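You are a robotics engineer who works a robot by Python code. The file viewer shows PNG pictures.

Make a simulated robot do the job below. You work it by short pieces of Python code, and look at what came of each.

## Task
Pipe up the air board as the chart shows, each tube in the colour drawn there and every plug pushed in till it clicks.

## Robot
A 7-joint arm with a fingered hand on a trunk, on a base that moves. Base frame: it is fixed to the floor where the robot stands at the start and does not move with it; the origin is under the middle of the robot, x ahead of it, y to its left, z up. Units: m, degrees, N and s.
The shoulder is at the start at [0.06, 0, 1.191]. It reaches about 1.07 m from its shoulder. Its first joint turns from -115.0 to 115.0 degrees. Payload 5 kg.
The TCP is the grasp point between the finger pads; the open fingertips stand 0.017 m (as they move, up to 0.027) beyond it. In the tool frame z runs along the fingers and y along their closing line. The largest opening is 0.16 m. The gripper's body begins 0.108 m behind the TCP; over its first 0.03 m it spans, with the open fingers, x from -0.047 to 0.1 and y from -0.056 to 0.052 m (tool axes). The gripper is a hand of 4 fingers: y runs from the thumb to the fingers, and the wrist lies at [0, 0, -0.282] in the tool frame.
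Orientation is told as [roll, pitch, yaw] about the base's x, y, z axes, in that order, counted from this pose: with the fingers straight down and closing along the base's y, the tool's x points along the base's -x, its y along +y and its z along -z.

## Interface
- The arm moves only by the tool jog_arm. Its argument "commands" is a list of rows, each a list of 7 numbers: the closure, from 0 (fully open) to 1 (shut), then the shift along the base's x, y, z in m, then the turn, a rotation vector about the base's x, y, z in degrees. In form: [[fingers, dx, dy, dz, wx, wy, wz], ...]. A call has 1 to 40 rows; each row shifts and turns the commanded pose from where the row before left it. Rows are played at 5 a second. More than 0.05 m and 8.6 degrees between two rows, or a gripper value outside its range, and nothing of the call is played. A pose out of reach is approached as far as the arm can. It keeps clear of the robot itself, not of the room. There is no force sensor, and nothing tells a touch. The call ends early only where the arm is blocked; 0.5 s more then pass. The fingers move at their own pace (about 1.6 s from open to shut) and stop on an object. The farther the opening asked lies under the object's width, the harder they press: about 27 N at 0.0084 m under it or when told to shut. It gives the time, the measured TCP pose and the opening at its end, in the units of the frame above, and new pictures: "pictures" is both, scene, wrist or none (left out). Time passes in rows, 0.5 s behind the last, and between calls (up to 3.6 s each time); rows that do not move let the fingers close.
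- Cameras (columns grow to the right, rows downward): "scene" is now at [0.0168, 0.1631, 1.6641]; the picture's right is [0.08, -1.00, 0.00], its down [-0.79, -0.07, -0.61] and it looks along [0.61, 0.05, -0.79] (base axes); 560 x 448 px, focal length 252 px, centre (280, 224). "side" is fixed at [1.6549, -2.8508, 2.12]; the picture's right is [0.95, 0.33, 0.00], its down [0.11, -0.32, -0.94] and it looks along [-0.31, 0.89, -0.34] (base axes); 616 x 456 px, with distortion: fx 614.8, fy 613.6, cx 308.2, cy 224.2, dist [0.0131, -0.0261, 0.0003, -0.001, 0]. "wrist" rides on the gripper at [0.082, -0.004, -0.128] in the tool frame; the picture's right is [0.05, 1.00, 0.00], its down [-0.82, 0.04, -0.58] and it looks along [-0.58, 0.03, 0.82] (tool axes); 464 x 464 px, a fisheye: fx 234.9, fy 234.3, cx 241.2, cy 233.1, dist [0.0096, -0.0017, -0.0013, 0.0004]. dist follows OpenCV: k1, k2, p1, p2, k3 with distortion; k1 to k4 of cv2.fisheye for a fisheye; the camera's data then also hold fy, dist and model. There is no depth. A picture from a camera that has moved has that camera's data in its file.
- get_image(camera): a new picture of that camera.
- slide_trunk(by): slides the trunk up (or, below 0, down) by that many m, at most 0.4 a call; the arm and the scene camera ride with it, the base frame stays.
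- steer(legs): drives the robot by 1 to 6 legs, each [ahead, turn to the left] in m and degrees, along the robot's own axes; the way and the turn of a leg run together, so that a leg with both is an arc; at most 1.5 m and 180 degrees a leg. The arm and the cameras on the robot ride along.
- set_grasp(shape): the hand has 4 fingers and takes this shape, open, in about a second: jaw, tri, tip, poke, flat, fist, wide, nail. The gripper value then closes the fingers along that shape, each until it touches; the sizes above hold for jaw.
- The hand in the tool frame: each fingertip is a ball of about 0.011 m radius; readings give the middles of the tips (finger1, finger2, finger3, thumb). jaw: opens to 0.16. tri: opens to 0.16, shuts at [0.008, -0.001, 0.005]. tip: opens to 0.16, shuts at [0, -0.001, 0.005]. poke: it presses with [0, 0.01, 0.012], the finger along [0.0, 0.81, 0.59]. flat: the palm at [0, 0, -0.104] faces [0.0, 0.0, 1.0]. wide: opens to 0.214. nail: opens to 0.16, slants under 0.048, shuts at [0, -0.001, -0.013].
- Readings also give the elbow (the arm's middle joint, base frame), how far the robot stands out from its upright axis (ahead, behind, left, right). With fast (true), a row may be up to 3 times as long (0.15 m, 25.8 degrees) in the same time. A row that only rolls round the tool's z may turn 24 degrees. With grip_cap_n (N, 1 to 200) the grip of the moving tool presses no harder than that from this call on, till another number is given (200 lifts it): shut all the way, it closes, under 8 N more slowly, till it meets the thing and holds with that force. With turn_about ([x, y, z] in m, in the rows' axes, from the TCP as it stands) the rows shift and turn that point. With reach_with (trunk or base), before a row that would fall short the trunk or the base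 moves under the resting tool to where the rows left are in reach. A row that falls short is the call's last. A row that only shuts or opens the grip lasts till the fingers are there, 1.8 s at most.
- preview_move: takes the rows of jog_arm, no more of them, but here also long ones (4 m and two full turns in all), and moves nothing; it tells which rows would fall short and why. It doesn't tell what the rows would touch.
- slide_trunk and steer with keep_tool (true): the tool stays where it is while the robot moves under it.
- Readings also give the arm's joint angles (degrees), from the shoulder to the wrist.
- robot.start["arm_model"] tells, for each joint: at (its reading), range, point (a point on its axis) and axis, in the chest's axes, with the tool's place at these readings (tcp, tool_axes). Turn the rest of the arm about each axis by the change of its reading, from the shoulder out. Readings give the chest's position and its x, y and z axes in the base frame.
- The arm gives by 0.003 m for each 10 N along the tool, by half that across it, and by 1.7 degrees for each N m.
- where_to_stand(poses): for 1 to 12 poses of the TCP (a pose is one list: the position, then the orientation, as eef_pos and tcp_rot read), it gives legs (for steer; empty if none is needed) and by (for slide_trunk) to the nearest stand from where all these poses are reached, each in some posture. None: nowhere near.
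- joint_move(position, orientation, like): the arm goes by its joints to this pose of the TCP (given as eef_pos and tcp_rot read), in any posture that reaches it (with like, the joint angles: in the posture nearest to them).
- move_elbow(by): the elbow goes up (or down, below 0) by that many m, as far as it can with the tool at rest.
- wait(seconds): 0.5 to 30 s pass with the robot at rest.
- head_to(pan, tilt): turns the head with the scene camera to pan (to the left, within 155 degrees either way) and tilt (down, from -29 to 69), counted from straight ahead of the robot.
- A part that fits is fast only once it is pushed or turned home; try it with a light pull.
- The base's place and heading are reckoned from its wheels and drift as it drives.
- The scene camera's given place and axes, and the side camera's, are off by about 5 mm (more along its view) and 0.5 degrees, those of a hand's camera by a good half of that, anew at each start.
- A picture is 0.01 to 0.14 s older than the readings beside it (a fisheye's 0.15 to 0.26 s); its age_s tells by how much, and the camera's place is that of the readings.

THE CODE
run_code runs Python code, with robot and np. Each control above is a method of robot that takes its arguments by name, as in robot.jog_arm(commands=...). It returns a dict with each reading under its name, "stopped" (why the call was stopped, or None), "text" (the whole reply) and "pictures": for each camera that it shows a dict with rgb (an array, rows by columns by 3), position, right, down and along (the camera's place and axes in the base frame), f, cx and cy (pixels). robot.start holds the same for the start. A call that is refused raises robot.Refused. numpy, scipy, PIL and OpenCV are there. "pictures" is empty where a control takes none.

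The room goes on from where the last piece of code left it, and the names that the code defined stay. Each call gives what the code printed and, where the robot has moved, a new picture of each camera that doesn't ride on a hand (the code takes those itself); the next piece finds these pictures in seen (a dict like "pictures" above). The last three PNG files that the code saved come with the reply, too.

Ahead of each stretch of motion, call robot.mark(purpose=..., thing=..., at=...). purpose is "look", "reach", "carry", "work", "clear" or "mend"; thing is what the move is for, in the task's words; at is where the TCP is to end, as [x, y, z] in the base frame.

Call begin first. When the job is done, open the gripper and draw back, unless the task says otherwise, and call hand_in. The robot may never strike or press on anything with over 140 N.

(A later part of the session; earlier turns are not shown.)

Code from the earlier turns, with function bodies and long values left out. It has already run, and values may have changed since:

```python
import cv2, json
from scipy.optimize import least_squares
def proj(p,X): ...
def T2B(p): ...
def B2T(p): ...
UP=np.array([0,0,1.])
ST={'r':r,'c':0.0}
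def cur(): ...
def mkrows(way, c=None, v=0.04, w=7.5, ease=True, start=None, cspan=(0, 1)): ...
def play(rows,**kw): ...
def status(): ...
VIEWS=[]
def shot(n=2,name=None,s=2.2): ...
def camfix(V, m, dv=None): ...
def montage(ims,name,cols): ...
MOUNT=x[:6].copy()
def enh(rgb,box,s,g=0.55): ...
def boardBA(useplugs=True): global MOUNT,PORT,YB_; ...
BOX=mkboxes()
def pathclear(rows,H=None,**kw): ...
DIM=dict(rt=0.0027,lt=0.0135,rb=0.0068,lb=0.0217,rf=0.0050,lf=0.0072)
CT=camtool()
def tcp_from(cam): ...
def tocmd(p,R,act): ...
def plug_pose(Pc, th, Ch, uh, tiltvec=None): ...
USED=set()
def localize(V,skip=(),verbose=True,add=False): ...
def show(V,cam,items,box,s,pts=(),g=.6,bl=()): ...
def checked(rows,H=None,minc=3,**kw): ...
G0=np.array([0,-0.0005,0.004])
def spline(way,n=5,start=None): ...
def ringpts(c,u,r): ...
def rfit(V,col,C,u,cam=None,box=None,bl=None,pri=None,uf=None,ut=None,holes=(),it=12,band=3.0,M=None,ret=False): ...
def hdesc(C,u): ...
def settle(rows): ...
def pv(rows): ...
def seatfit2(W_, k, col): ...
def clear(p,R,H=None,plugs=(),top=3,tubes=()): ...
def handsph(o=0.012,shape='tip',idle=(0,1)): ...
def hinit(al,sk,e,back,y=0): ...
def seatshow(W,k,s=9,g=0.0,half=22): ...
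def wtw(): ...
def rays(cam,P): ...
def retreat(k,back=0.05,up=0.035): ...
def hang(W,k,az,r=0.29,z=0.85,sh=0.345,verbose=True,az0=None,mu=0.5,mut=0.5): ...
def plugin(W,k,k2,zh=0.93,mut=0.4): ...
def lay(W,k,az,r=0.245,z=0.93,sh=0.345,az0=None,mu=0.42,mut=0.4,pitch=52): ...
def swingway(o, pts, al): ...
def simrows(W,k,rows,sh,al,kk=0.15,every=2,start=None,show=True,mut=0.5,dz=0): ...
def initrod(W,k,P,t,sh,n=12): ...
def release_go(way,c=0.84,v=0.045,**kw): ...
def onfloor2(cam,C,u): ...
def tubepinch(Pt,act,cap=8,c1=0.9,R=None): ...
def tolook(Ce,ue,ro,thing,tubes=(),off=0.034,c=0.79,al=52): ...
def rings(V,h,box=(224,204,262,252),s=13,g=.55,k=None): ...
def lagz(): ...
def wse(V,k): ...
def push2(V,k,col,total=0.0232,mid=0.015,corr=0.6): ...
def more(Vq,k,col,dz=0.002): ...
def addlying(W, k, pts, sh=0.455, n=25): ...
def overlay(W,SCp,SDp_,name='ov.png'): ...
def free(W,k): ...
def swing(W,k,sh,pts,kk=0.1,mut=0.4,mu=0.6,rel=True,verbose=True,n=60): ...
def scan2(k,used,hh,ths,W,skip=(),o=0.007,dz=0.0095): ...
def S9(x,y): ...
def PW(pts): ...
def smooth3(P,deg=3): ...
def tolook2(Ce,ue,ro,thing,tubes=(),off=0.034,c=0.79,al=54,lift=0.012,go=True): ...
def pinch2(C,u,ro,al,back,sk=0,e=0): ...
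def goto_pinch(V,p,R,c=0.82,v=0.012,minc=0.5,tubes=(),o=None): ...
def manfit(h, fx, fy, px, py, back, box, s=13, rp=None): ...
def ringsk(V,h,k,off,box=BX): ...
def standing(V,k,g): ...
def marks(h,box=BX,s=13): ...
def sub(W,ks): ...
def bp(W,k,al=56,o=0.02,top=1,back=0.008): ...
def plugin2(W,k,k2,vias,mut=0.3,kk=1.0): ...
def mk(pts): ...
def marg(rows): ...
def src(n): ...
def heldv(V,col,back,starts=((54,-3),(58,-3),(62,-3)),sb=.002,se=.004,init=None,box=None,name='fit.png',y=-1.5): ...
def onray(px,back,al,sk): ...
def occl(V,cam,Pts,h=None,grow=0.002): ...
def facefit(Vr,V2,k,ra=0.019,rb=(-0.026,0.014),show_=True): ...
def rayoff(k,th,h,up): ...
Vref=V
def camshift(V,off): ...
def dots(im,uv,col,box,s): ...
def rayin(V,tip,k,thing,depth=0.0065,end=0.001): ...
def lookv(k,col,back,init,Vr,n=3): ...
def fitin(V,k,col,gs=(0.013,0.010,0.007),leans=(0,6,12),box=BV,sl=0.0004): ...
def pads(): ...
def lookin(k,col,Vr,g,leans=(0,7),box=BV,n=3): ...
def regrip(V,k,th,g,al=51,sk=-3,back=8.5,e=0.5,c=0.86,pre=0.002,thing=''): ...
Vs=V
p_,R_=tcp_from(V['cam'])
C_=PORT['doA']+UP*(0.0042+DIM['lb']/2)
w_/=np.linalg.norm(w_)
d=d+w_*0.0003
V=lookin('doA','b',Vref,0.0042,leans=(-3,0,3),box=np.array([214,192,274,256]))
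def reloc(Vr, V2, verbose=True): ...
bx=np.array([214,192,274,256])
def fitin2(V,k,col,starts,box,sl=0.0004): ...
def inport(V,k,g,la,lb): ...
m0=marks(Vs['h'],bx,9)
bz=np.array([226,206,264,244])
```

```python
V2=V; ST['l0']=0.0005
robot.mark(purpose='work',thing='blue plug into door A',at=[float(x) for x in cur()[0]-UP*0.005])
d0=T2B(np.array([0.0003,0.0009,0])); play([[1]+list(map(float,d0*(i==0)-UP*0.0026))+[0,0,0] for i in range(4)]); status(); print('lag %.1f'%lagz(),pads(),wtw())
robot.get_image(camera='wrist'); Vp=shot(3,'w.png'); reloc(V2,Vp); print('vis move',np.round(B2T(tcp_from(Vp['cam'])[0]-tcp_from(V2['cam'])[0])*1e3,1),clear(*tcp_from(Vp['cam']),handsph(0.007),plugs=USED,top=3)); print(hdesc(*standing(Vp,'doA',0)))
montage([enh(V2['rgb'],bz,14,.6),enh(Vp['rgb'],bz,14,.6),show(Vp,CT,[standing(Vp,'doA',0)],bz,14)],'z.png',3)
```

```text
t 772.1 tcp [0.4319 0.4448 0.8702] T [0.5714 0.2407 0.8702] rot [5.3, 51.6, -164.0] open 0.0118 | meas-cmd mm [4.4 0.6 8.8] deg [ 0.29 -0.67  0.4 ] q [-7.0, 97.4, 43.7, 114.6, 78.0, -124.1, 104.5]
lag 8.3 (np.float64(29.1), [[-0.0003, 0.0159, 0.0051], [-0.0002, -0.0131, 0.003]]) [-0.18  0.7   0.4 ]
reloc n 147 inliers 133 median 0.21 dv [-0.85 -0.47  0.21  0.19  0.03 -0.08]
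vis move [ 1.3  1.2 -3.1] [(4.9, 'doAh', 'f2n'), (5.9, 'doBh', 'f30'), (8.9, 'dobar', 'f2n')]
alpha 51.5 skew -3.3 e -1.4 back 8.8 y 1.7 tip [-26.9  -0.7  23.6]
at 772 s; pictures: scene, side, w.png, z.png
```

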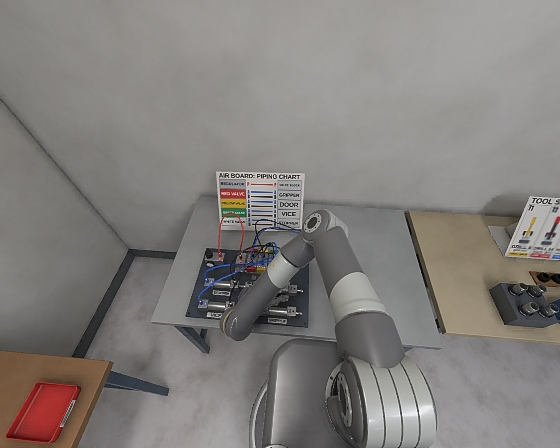

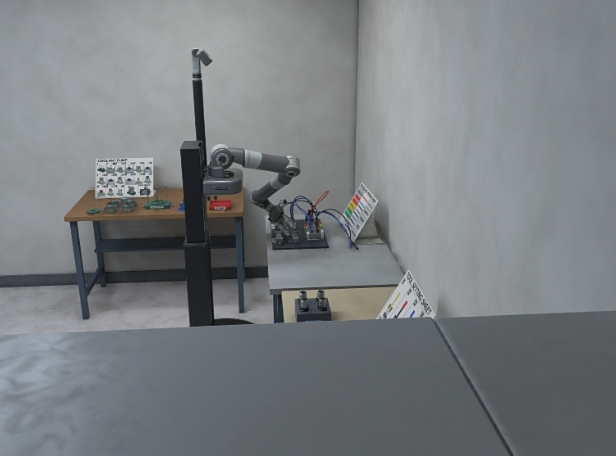

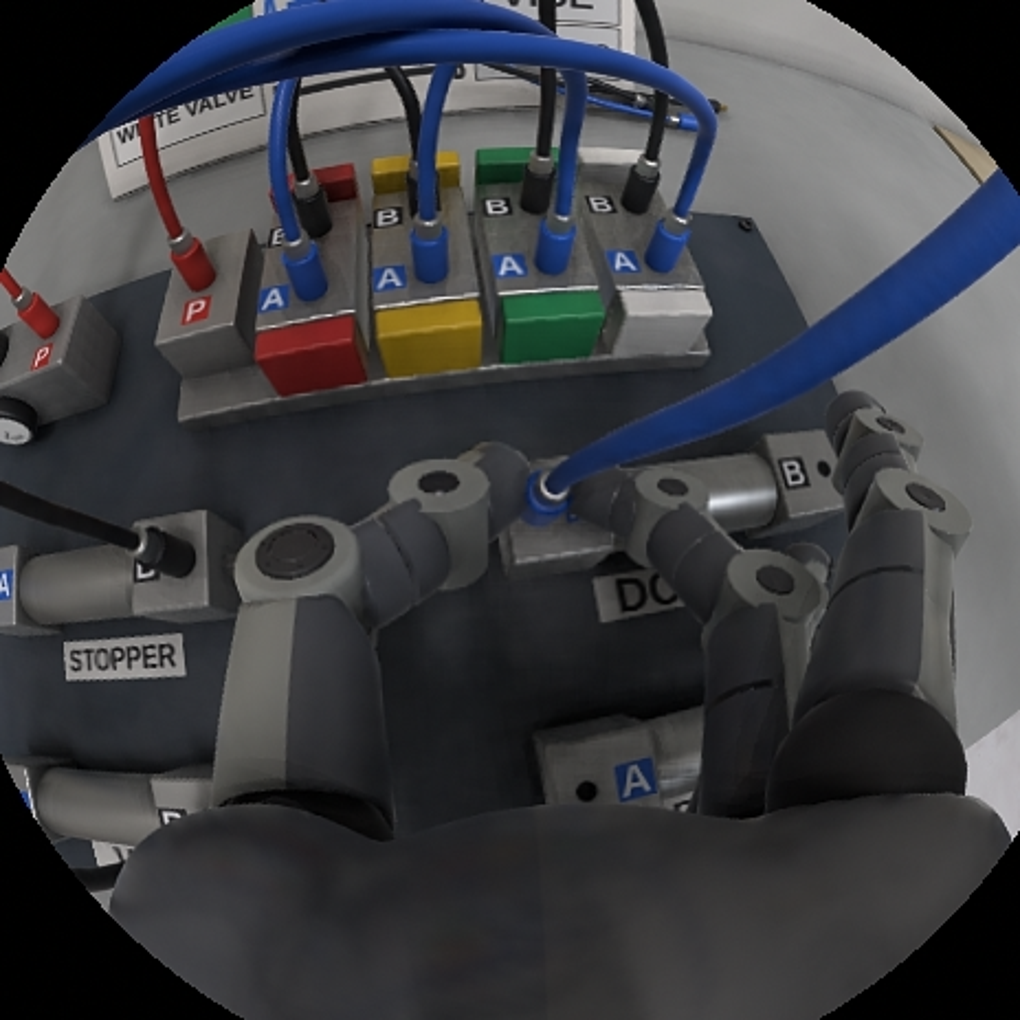

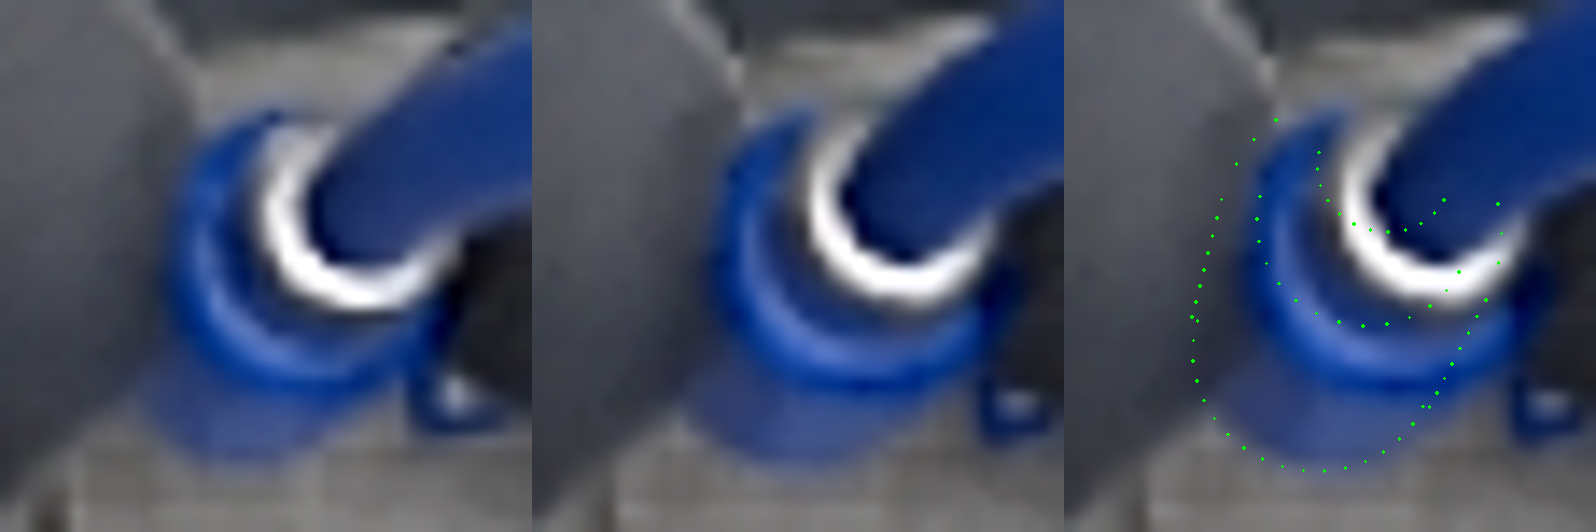

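```python
def finish2(Vp,k,col,thing,pull=0.0028,c=0.87,others=(),d=None,tubes=()):
    z0=cur()[0][2]; lag=z0-ST['cmd'][0][2]-ST['l0']
    play([[1,0,0,(lag+pull)*f,0,0,0] for f in (.45,.35,.2)]); robot.get_image(camera='wrist'); V2=shot(2); reloc(Vp,V2)
    rise=(cur()[0][2]-z0,(tcp_from(V2['cam'])[0]-tcp_from(Vp['cam'])[0])[2]); print('PULL rise enc %.1f vis %.1f lag %.1f'%(rise[0]*1e3,rise[1]*1e3,lagz()))
    if np.mean(rise)>0.0026: print('CAME UP?'); return V2
    USED.add(k); p,R=ST['cmd']
    rows=settle([[c,0,0,0,0,0,0]]+[[c]+list(map(float,d*f))+[0,0,0] for f in (.15,.3,.35,.2)])
    print(pathclear(rows[2:],H=handsph(0.016),plugs=USED),pv(rows))
    robot.mark(purpose='clear',thing=thing,at=[float(x) for x in p+d]); play(rows); status()
    robot.get_image(camera='wrist'); W_=shot(3,'w.png'); localize(W_); ks=[(k,col)]+list(others)
    for k_,c_ in ks: seatfit2(W_,k_,c_)
    montage([seatshow(W_,k_,s=9,half=20) for k_,_ in ks],'seat.png',len(ks)); return W_
d=retreat('doA'); ST['l0']=0.0004
W_=finish2(Vp,'doA','b','blue plug in door A',others=[('YA','b'),('GA','b')],d=d)
```

```text
retreat (2.4, 'plug doA', 'f20')
reloc n 152 inliers 137 median 0.13 dv [-1.98  0.04 -0.86  0.15  0.01 -0.03]
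PULL rise enc 0.0 vis 1.4 lag -2.8
((8.1, 'plug doA', 'f20'), 0) every row is in reach
t 775.5 tcp [0.3912 0.4373 0.9386] T [0.531  0.2497 0.9386] rot [5.2, 51.0, -164.7] open 0.0207 | meas-cmd mm [ 2.4 -0.6 -0.1] deg [ 0.19 -0.08 -0.22] q [-10.5, 89.1, 48.3, 124.6, 93.7, -131.4, 114.3]
loc {'doB': [0.1, 0.1], 'grA': [-0.1, -0.0]} dv [-1.25  0.34 -0.09  0.11  0.01 -0.13]
doA gap 5.7 lean [-3.  -2.3] cost 338
YA gap 0.1 lean [ 1.4 -0.5] cost 285
GA gap -0.7 lean [-0.4 -1. ] cost 368
at 776 s; pictures: scene, side, w.png, seat.png
```

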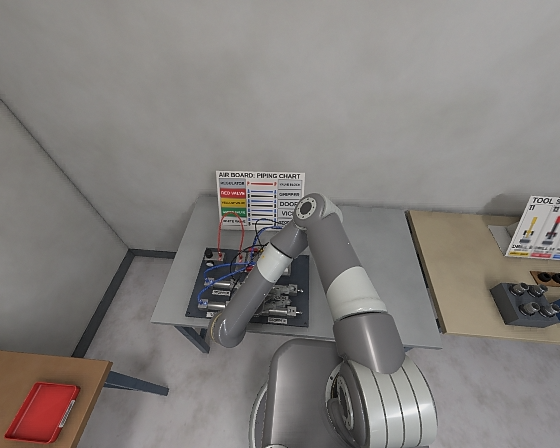

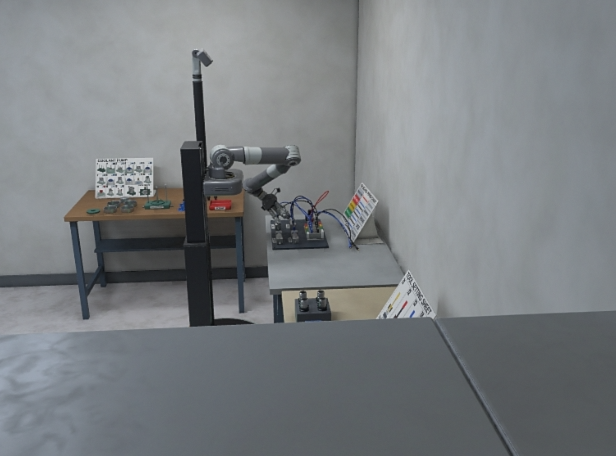

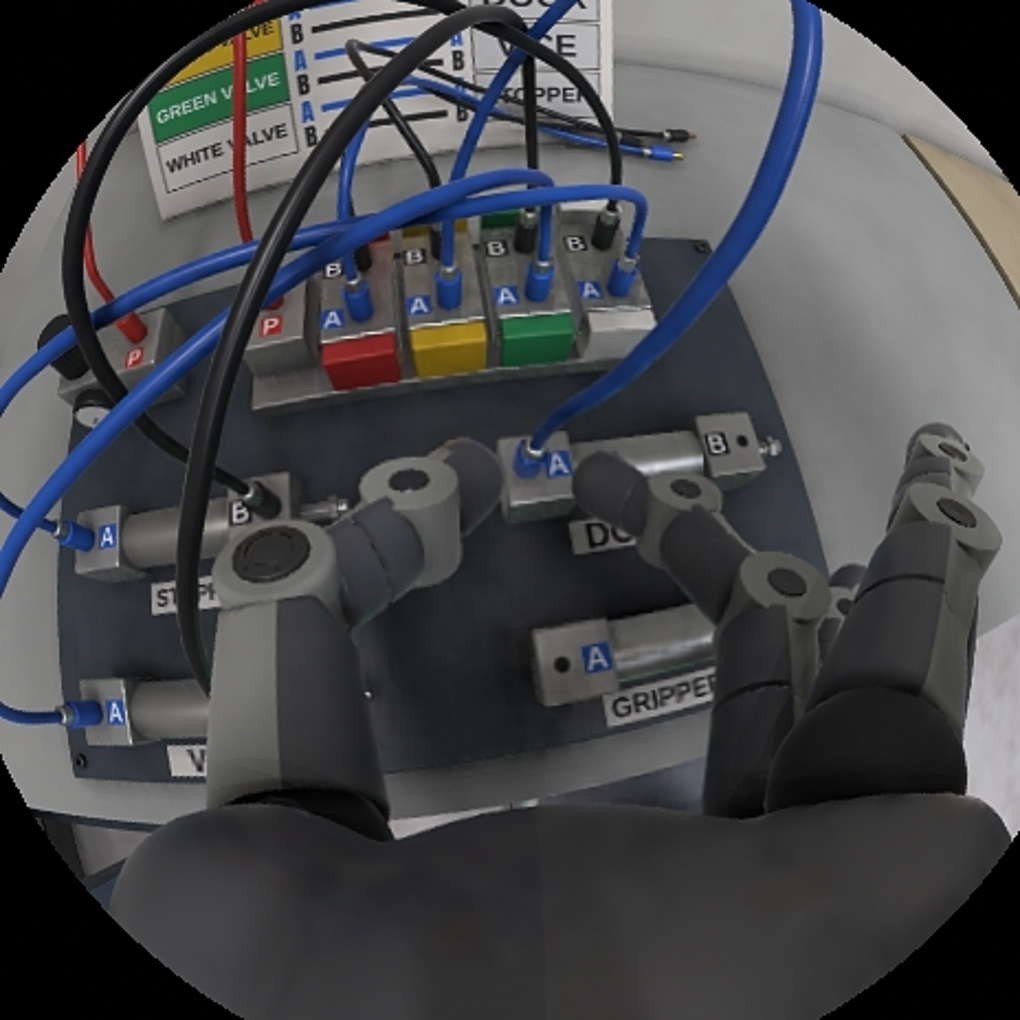

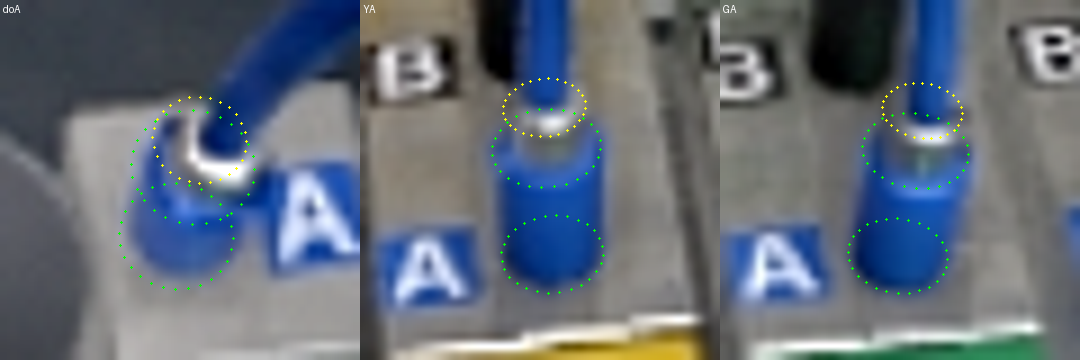

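```python
W2=shot(8); localize(W2); W2['h']=None; W2.pop('h'); off=facefit(Vref,{**W2,'h':standing(W2,'doA',0.002)},'doA'); camshift(W2,off)
c=proj(W2['cam'],PORT['doA']); bz=np.array([c[0]-13,c[1]-19,c[0]+19,c[1]+13]).astype(int); print(bz)
ims=[enh(W2['rgb'],bz,17,.6)]
for g,la,lb in [(0,0,0),(0.0055,5,2),(0.003,4,2)]:
    ims.append(dots(show(W2,CT,[inport(W2,'doA',g,la,lb)],bz,17),proj(W2['cam'],ringpts(PORT['doA'],UP,.0034)),(255,0,0),bz,17))
montage(ims,'z.png',2)
f=fitin2(W2,'doA','b',[(0.0,2,2),(0.003,4,2),(0.006,5,2)],np.array([c[0]-22,c[1]-28,c[0]+28,c[1]+20]).astype(int),sl=0.0003)
```

```text
loc {'doB': [0.1, 0.1], 'grA': [-0.1, -0.0]} dv [-1.26  0.35 -0.09  0.11  0.02 -0.13]
face shift (a,b) mm [ 0.2  -0.24] gain 0.93 rms 1.42 n 3758
[225 193 257 225]
gap 5.6 lean(a,b) [4.  1.9] alpha 47.5 skew -5.8 e 33.3 back 74.5 y 6.9 tip [-50.4  -3.6  95.6] cost 447
gap 4.2 lean(a,b) [3.4 2.1] alpha 48.1 skew -5.9 e 34.4 back 75.5 y 7.2 tip [-51.4  -3.6  96.5] cost 445
gap 4.5 lean(a,b) [3.6 2.2] alpha 48.0 skew -6.1 e 34.1 back 75.3 y 7.4 tip [-51.2  -3.7  96.4] cost 446
at 776 s; pictures: face.png, z.png, fit.png
```

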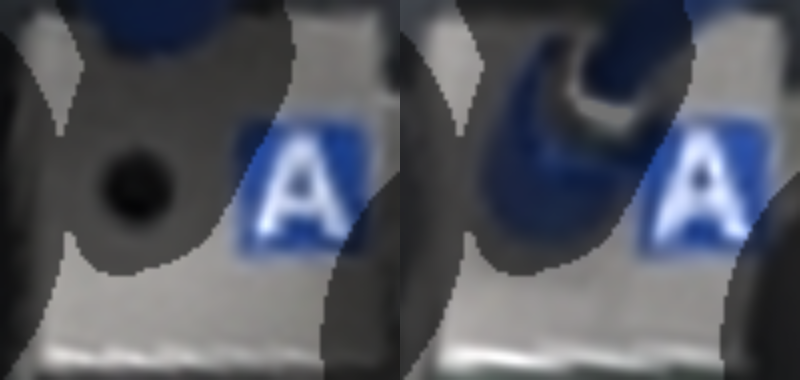

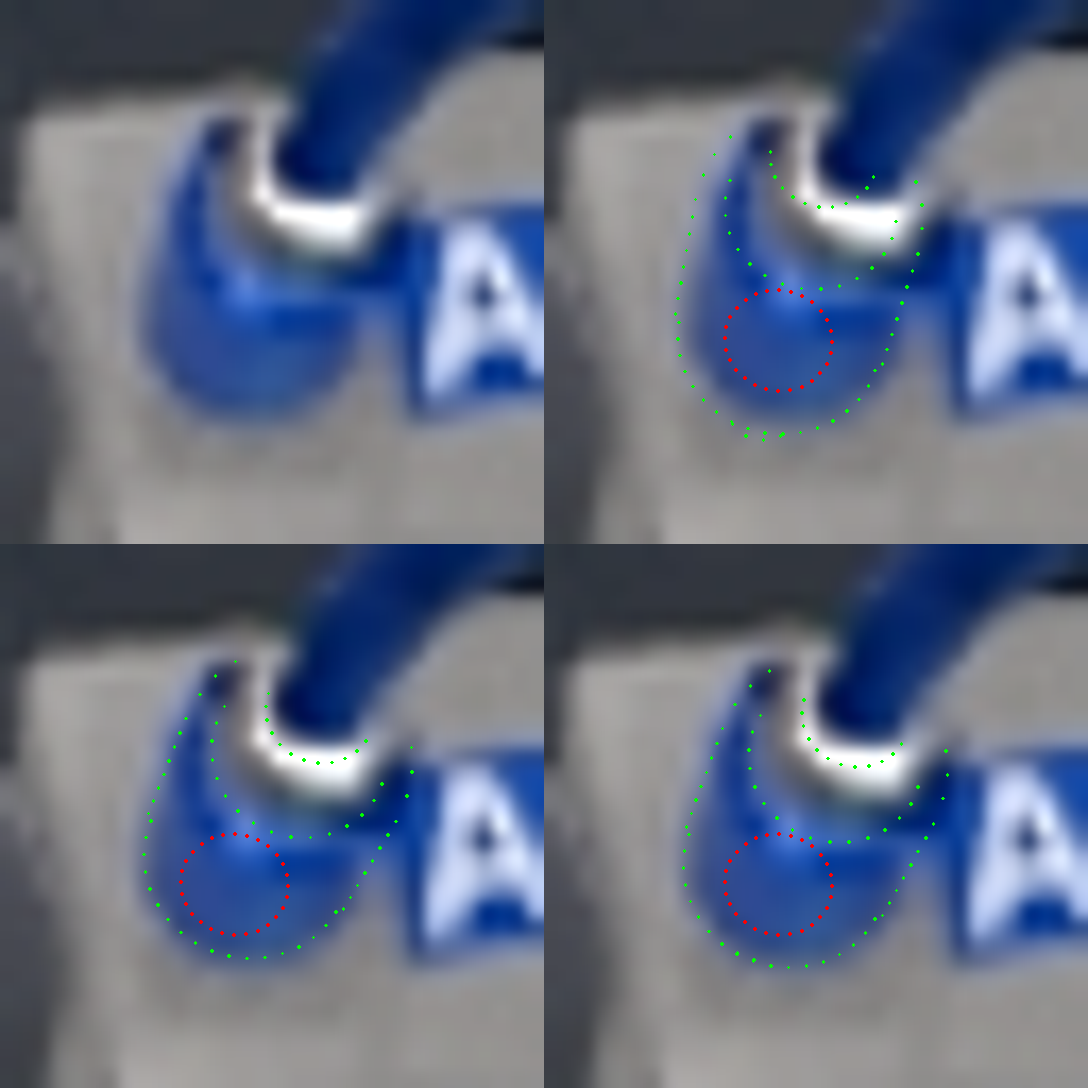

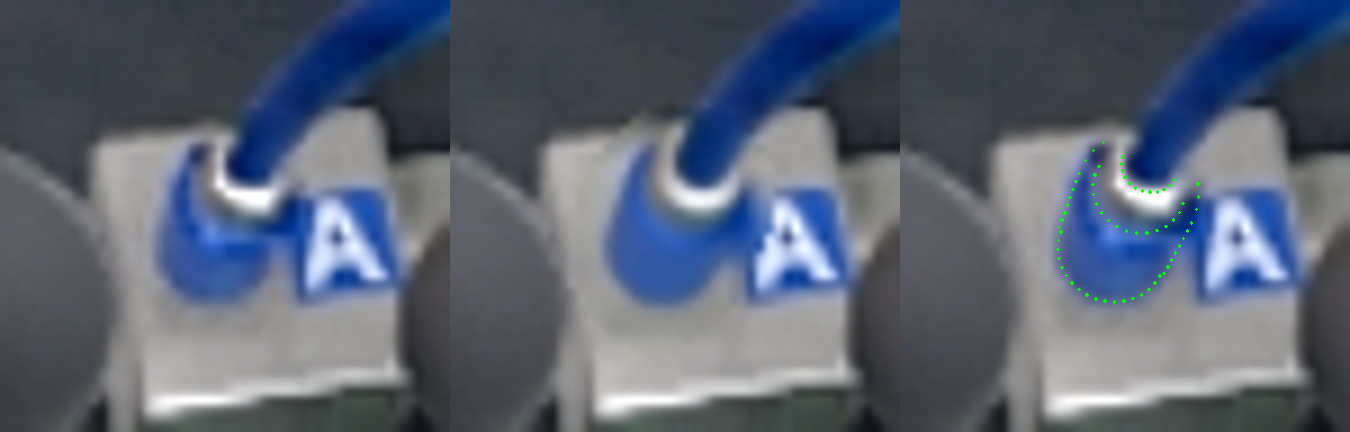

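```python
USED.discard('doA')
for W_ in VIEWS[-110:]:
    t=W_['tips']; dd=np.linalg.norm(t[1]-t[3])
    if 0.028<dd<0.032 and 'h' in W_: print(np.round(B2T(W_['eef'][0]),3),np.round((t[1]+t[3])/2*1e3,1),hdesc(*W_['h']))
```

```text
[0.669 0.167 0.906] [-0.6 -3.1  4.7] alpha 53.5 skew -4.9 e 0.6 back 8.4 y -2.1 tip [-25.8  -5.3  23.7]
[0.668 0.168 0.895] [-0.6 -3.1  4.7] alpha 53.4 skew -4.6 e 0.5 back 8.2 y -2.0 tip [-25.7  -5.1  23.7]
[0.668 0.168 0.886] [-0.6 -3.1  4.7] alpha 51.7 skew -7.3 e 0.5 back 8.3 y -2.2 tip [-24.9  -6.8  24.3]
[0.669 0.167 0.879] [-0.6 -3.1  4.7] alpha 54.7 skew -5.7 e 0.6 back 8.1 y -1.7 tip [-25.9  -5.4  23. ]
[0.568 0.491 0.896] [-0.2 -2.   2.6] alpha 58.2 skew -2.6 e -0.2 back 8.0 y -1.5 tip [-27.5  -3.5  20.8]
[0.566 0.49  0.885] [-0.2 -2.   2.6] alpha 58.6 skew -2.1 e -0.3 back 8.0 y -1.4 tip [-27.7  -3.1  20.6]
[0.566 0.489 0.877] [-0.2 -2.   2.6] alpha 59.3 skew -1.5 e -0.1 back 8.3 y -1.3 tip [-28.1  -2.6  20.6]
[0.566 0.49  0.869] [-0.1 -1.4  2.8] alpha 60.1 skew -2.0 e -0.4 back 7.4 y -0.4 tip [-27.7  -2.   19.4]
[0.568 0.368 0.896] [ 0.  -2.1  4. ] alpha 49.1 skew -2.5 e -0.5 back 7.9 y -1.4 tip [-24.7  -3.2  24.6]
[0.567 0.368 0.885] [ 0.  -2.1  4. ] alpha 49.2 skew -1.4 e -0.4 back 8.1 y -1.1 tip [-24.9  -2.4  24.9]
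[0.569 0.369 0.879] [ 0.  -2.3  3.6] alpha 47.4 skew 0.2 e -0.3 back 8.1 y -1.4 tip [-24.1  -1.8  25.7]
[0.569 0.367 0.896] [-0.2 -3.2  3.6] alpha 54.8 skew 0.2 e -0.7 back 8.3 y -2.4 tip [-27.1  -2.8  22.2]
[0.567 0.366 0.885] [-0.2 -3.2  3.6] alpha 55.7 skew -0.4 e -0.5 back 8.1 y -2.1 tip [-27.1  -2.8  21.9]
[0.569 0.367 0.876] [-0.2 -3.2  3.6] alpha 55.3 skew 0.5 e -0.3 back 7.9 y -1.9 tip [-26.7  -2.2  22.2]
[0.568 0.367 0.865] [-0.5 -3.   3.2] alpha 56.7 skew 0.9 e -0.2 back 8.1 y -2.1 tip [-27.2  -2.   21.6]
[0.569 0.368 0.865] [-0.5 -3.   3.2] alpha 57.1 skew 1.2 e -0.3 back 7.9 y -1.5 tip [-27.3  -1.3  21.3]
[0.473 0.492 0.896] [ 0.  -2.2  4. ] alpha 56.8 skew -0.8 e 1.1 back 8.1 y -1.3 tip [-26.5  -2.2  22.7]
[0.469 0.49  0.882] [ 0.  -2.2  4. ] alpha 56.5 skew -0.8 e 1.1 back 8.3 y -1.2 tip [-26.5  -2.1  22.9]
[0.471 0.49  0.876] [ 0.  -2.2  4. ] alpha 56.0 skew -0.8 e 1.2 back 8.2 y -1.1 tip [-26.2  -2.1  23.2]
[0.47  0.49  0.866] [ 0.  -2.2  4. ] alpha 55.5 skew 0.1 e 1.3 back 8.0 y -1.2 tip [-25.9  -1.6  23.4]
[0.47  0.49  0.865] [ 0.  -2.2  4. ] alpha 54.4 skew 0.9 e 1.6 back 7.8 y -0.8 tip [-25.2  -0.8  24. ]
[0.475 0.369 0.886] [ 0.2 -1.3  4.4] alpha 65.4 skew -0.1 e 0.5 back 0.5 y 0.1 tip [-22.4  -0.5  14.8]
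[0.472 0.368 0.878] [ 0.2 -1.3  4.4] alpha 65.7 skew -0.2 e 0.5 back 0.5 y 0.1 tip [-22.4  -0.5  14.7]
[0.473 0.371 0.871] [ 0.2 -1.3  4.4] alpha 65.9 skew -0.3 e -2.0 back -4.0 y -0.2 tip [-19.4  -0.8  10.5]
[0.473 0.367 0.873] [ 0.2 -1.3  4.4] alpha 65.5 skew -0.9 e -1.3 back -2.0 y -0.1 tip [-20.9  -0.9  12.1]
[0.474 0.366 0.866] [ 0.2 -1.3  4.4] alpha 65.5 skew -0.9 e -1.3 back -2.0 y -0.1 tip [-20.9  -0.9  12.1]
[0.476 0.367 0.878] [ 0.  -0.5  4.1] alpha 65.1 skew -1.7 e -1.3 back 12.0 y 1.1 tip [-33.5  -0.5  18.1]
[0.473 0.368 0.875] [-0.  -1.2  4.5] alpha 66.6 skew -0.0 e 0.9 back 7.9 y 0.2 tip [-29.3  -0.3  17.6]
[0.471 0.37  0.868] [ 0.2 -0.4  4.7] alpha 66.7 skew 0.4 e 1.2 back 7.8 y 0.2 tip [-29.1  -0.1  17.8]
[0.57  0.24  0.872] [0.1 1.1 4.4] alpha 43.9 skew -5.0 e -3.1 back -0.3 y 2.2 tip [-19.   -0.4  19.2]
at 776 s; pictures: none, as the robot has not moved
```

```python
hw=inport(W2,'doA',0.004,3.5,2.1); pW,RW=tcp_from(W2['cam']); Cw=pW+RW@hw[0]; uw=RW@hw[1]
R=plug_pose(PORT['doA'],-14,*hinit(52,-2.5,0,8))[1]; ut=uw@R; nn=np.array([ut[2],0,-ut[0]]); nn/=np.linalg.norm(nn)
p=Cw-R@(G0+ut*0.008+nn*0.0012+[0,-0.001,0]); print(np.round(B2T(p),4))
pc,Rc=tocmd(p,R,(pW,RW)); pc=pc-UP*0.0008; p0=ST['cmd'][0]
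rows=settle(mkrows(spline([(pc-R[:,2]*0.012+UP*0.012,Rc),(pc,Rc)]),c=0.86,v=0.02,w=5))
if checked(rows,plugs=USED,minc=2,H=handsph(0.021)):
    robot.mark(purpose='mend',thing='blue plug in door A, not yet home',at=[float(x) for x in p]); play(rows); status()
    robot.get_image(camera='wrist'); V=shot(4,'w.png'); localize(V); c0_=V['cam']; reloc(Vs,V); print(np.round(B2T(V['cam']['position']-c0_['position'])*1e3,1))
    f=fitin2(V,'doA','b',[(0.004,3.5,2),(0.002,2,2)],bx,sl=0.0003)
```

```text
[0.5659 0.2393 0.8726]
rows 6 clear ((7.3, 'doAh', 'f2n'), 4) every row is in reach
t 777.1 tcp [0.4272 0.4411 0.872 ] T [0.5656 0.2391 0.872 ] rot [4.4, 51.7, -165.4] open 0.0215 | meas-cmd mm [1.5 0.6 0.3] deg [-0.02  0.19  0.01] q [-7.1, 96.6, 43.7, 116.2, 79.7, -125.4, 107.1]
loc {'doB': [0.0, 0.0]} dv [-1.03 -0.99  0.02  0.09 -0.07 -0.06]
reloc n 135 inliers 103 median 0.19 dv [-1.91  0.14  0.7   0.11 -0.13 -0.04]
[-0.4  1.4  0.7]
gap 5.2 lean(a,b) [2.8 1.5] alpha 49.3 skew -4.9 e 2.0 back 6.4 y -1.3 tip [-21.9  -4.4  25.5] cost 826
gap 4.6 lean(a,b) [2.7 1.7] alpha 49.4 skew -5.1 e 2.2 back 7.0 y -1.2 tip [-22.2  -4.5  25.9] cost 820
at 777 s; pictures: scene, side, w.png, fit.png
```

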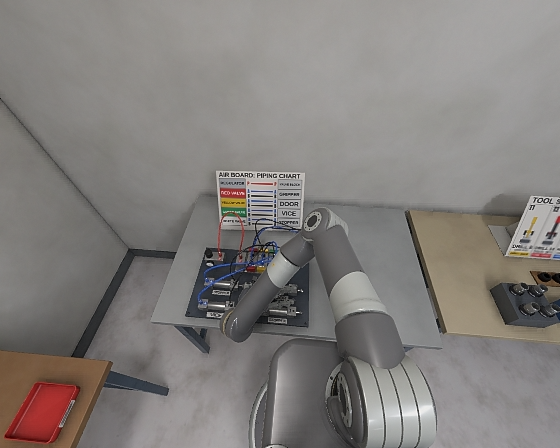

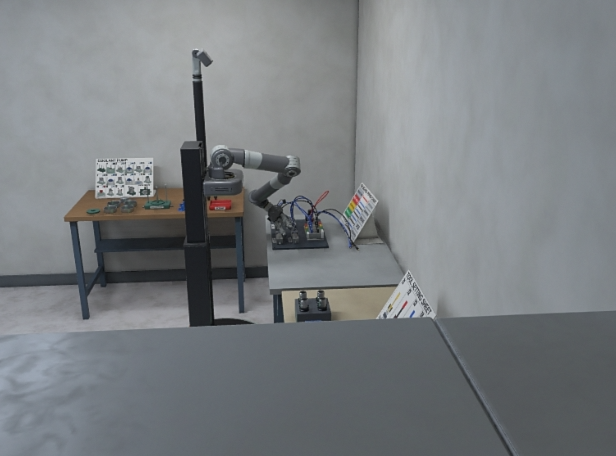

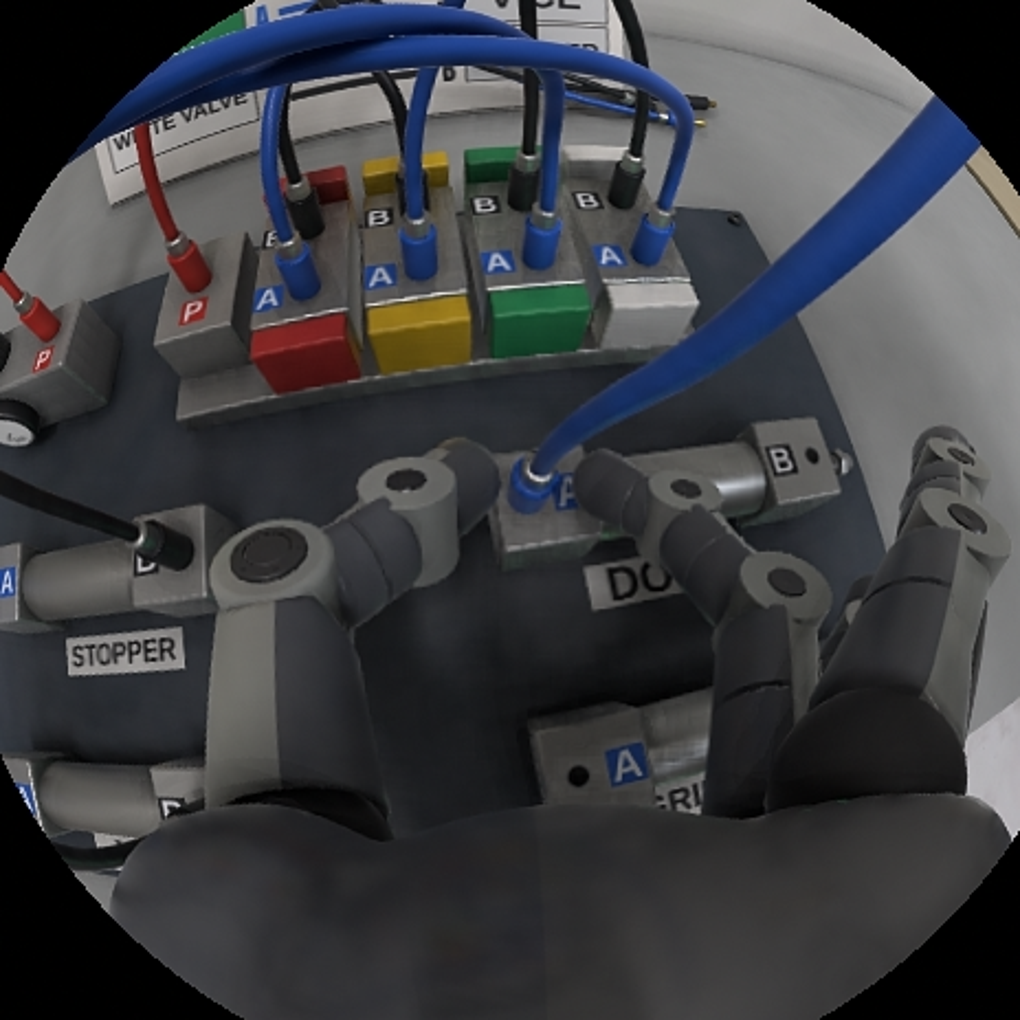

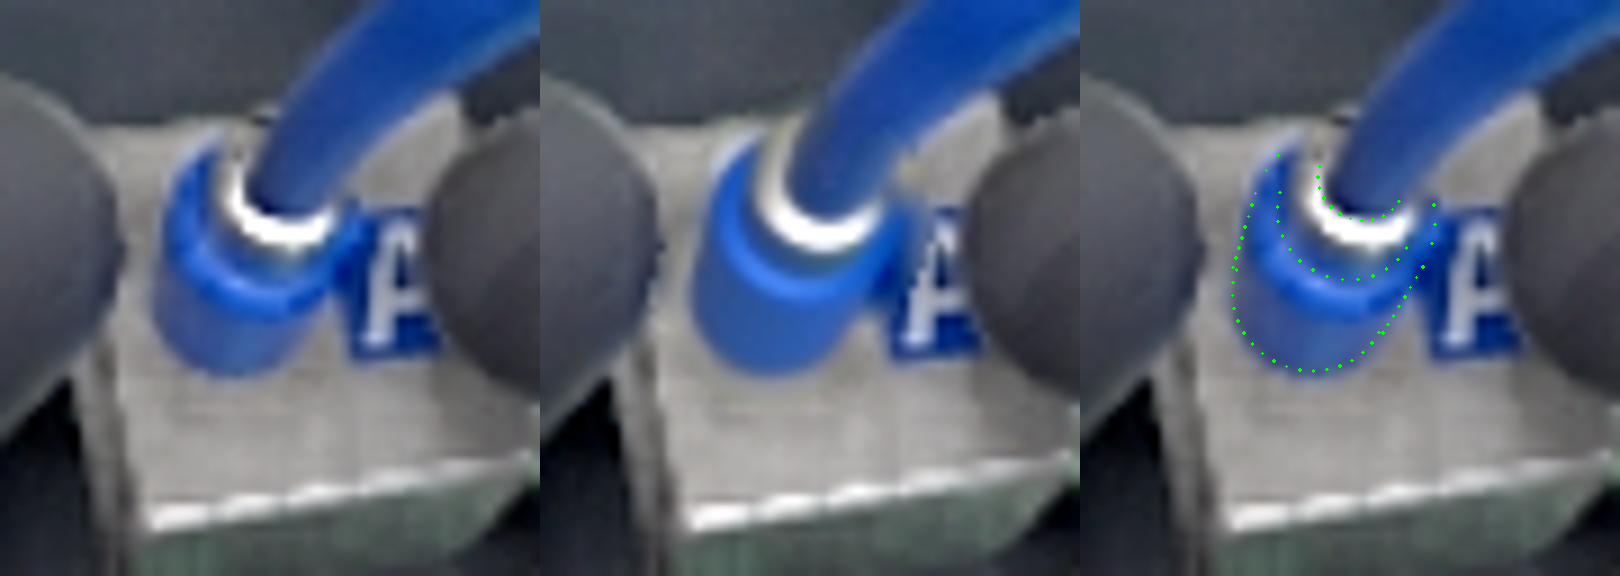

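```python
Vs2=V; d=T2B(np.array([0.0005,0.0,0.0013]))
play([[0.88]+list(map(float,d))+[0,0,0],[1,0,0,0,0,0,0]],grip_cap_n=200); status(); print(pads())
robot.get_image(camera='wrist'); V=shot(4,'w.png'); reloc(Vs2,V); print('vis move',np.round(B2T(tcp_from(V['cam'])[0]-tcp_from(Vs2['cam'])[0])*1e3,1))
bz=np.array([224,200,264,240]); h1=inport(V,'doA',0.0047,2.7,1.6); h2=inport(V,'doA',0.0047,0,0); print(hdesc(*h1)); print(hdesc(*h2))
montage([show(Vs2,CT,[Vs2['h']],bz,13),enh(V['rgb'],bz,13,.6),show(V,CT,[h1],bz,13),show(V,CT,[h2],bz,13)],'z.png',2)
```

```text
t 778.4 tcp [0.4291 0.4411 0.8731] T [0.5673 0.2384 0.8731] rot [4.4, 51.7, -165.4] open 0.014 | meas-cmd mm [2.9 0.4 0.1] deg [-0.02  0.19  0.01] q [-7.0, 96.4, 43.7, 116.2, 79.5, -125.2, 106.8]
(np.float64(30.1), [[0.0002, 0.0129, 0.0051], [0.0005, -0.0171, 0.003]])
reloc n 134 inliers 129 median 0.11 dv [-2.14  0.18  0.49  0.14 -0.08  0.02]
vis move [ 2.  -0.   0.7]
alpha 49.4 skew -4.8 e 0.4 back 7.5 y -0.9 tip [-23.8  -4.1  25. ]
alpha 51.7 skew -2.7 e 1.3 back 7.5 y -1.8 tip [-24.   -3.8  24.7]
at 778 s; pictures: scene, side, w.png, z.png
```

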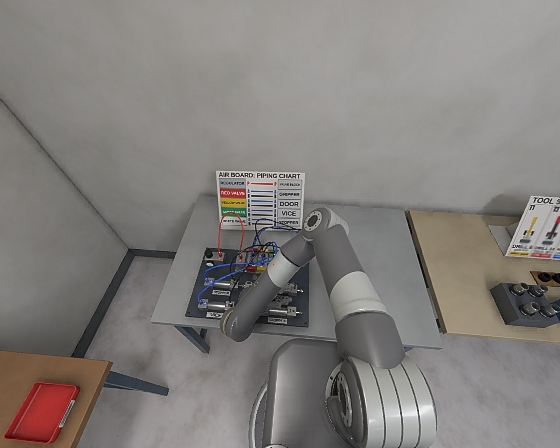

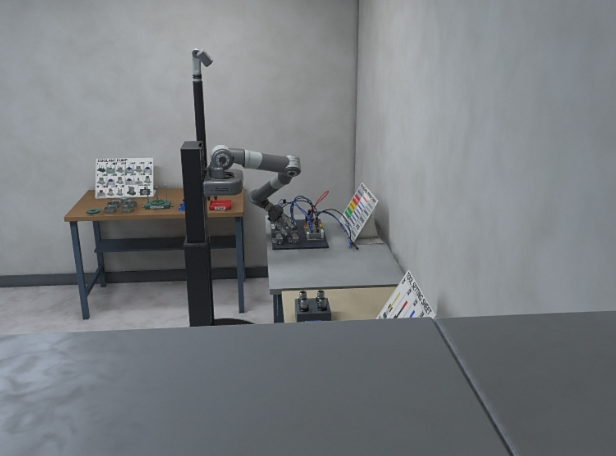

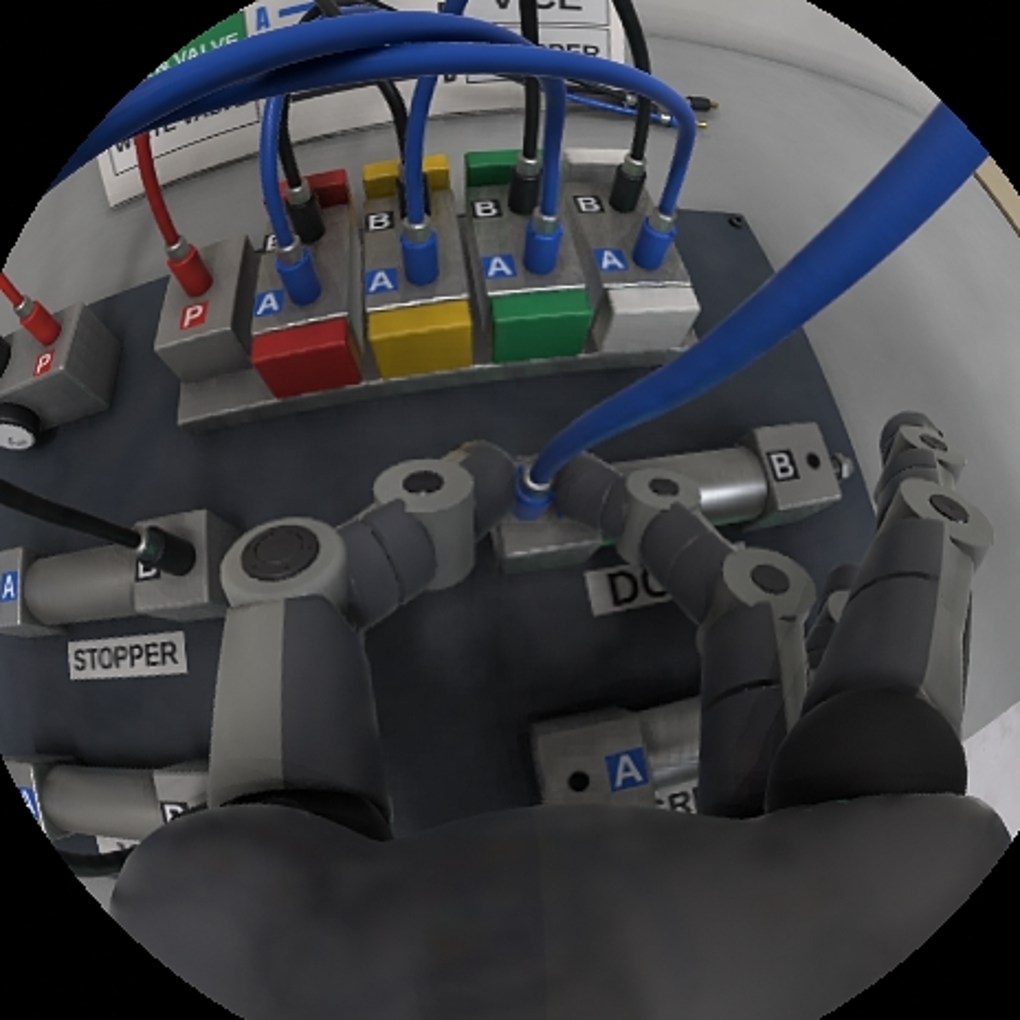

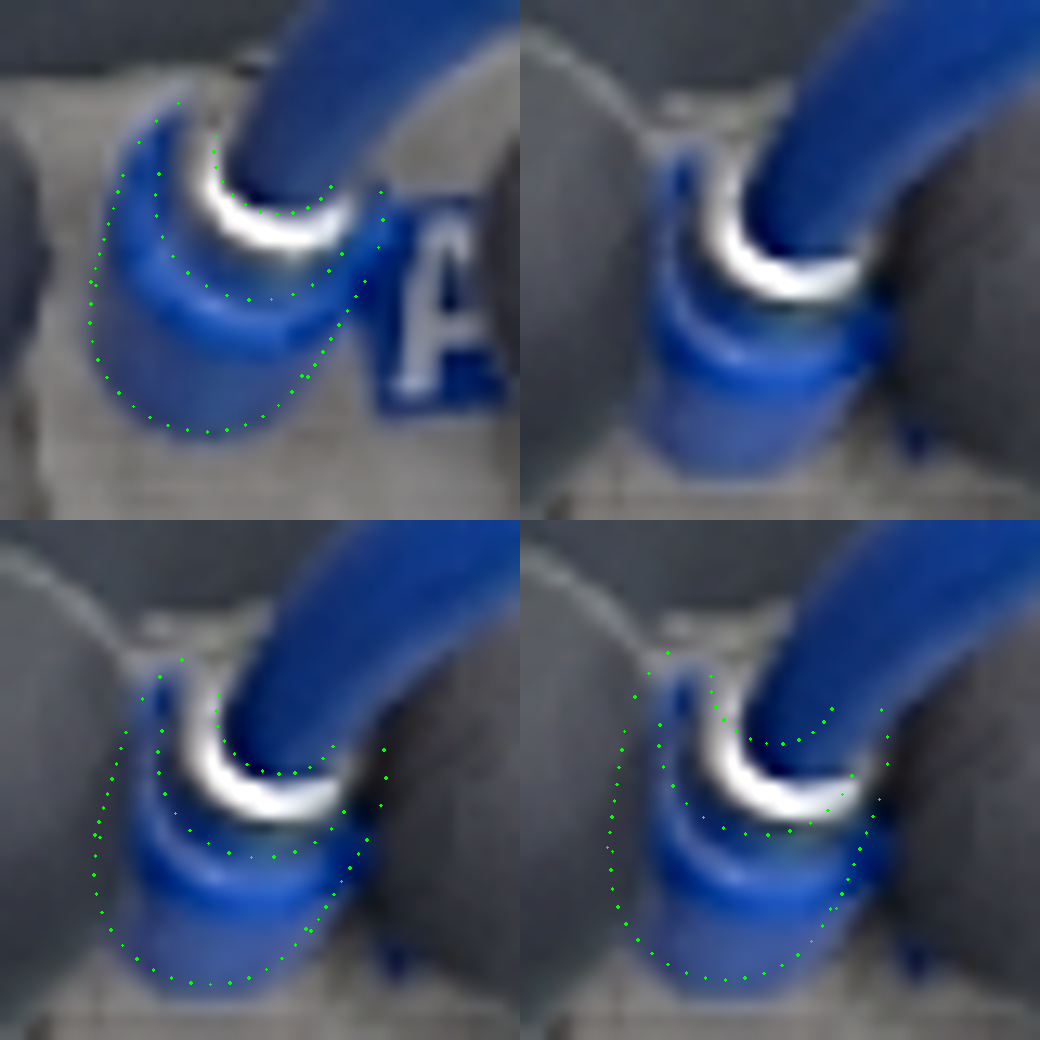

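```python
V2=V; robot.mark(purpose='work',thing='blue plug into door A',at=[float(x) for x in cur()[0]-UP*0.006])
d0=T2B(np.array([0.0009,0.0004,0])); play([[1]+list(map(float,d0))+[0,0,0]]+[[1,0,0,-0.0027,0,0,0]]*3); status(); print('lag %.1f'%lagz(),pads(),wtw())
robot.get_image(camera='wrist'); Vp=shot(3,'w.png'); reloc(V2,Vp); print('vis move',np.round(B2T(tcp_from(Vp['cam'])[0]-tcp_from(V2['cam'])[0])*1e3,1),clear(*tcp_from(Vp['cam']),handsph(0.007),plugs=USED,top=3)); print(hdesc(*standing(Vp,'doA',0)))
montage([enh(V2['rgb'],bz,13,.6),enh(Vp['rgb'],bz,13,.6),show(Vp,CT,[standing(Vp,'doA',0.001)],bz,13)],'z.png',3)
```

```text
t 779.7 tcp [0.4305 0.4428 0.8697] T [0.5693 0.2394 0.8697] rot [4.3, 52.1, -165.5] open 0.014 | meas-cmd mm [3.6 1.3 4.8] deg [ 0.14 -0.18 -0.02] q [-7.0, 97.8, 43.5, 114.8, 78.4, -125.4, 106.5]
lag 4.4 (np.float64(30.7), [[0.0004, 0.0135, 0.005], [0.0005, -0.0171, 0.003]]) [-0.11  0.2  -0.02]
reloc n 141 inliers 128 median 0.12 dv [-2.23  0.32  0.13  0.18  0.01  0.09]
vis move [ 0.4  1.  -2.5] [(5.6, 'doAh', 'f2n'), (8.3, 'grBh', 'f3k1'), (9.0, 'doBh', 'f30')]
alpha 52.0 skew -2.6 e 1.1 back 9.7 y -0.7 tip [-26.1  -2.8  25.8]
at 780 s; pictures: scene, side, w.png, z.png
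```

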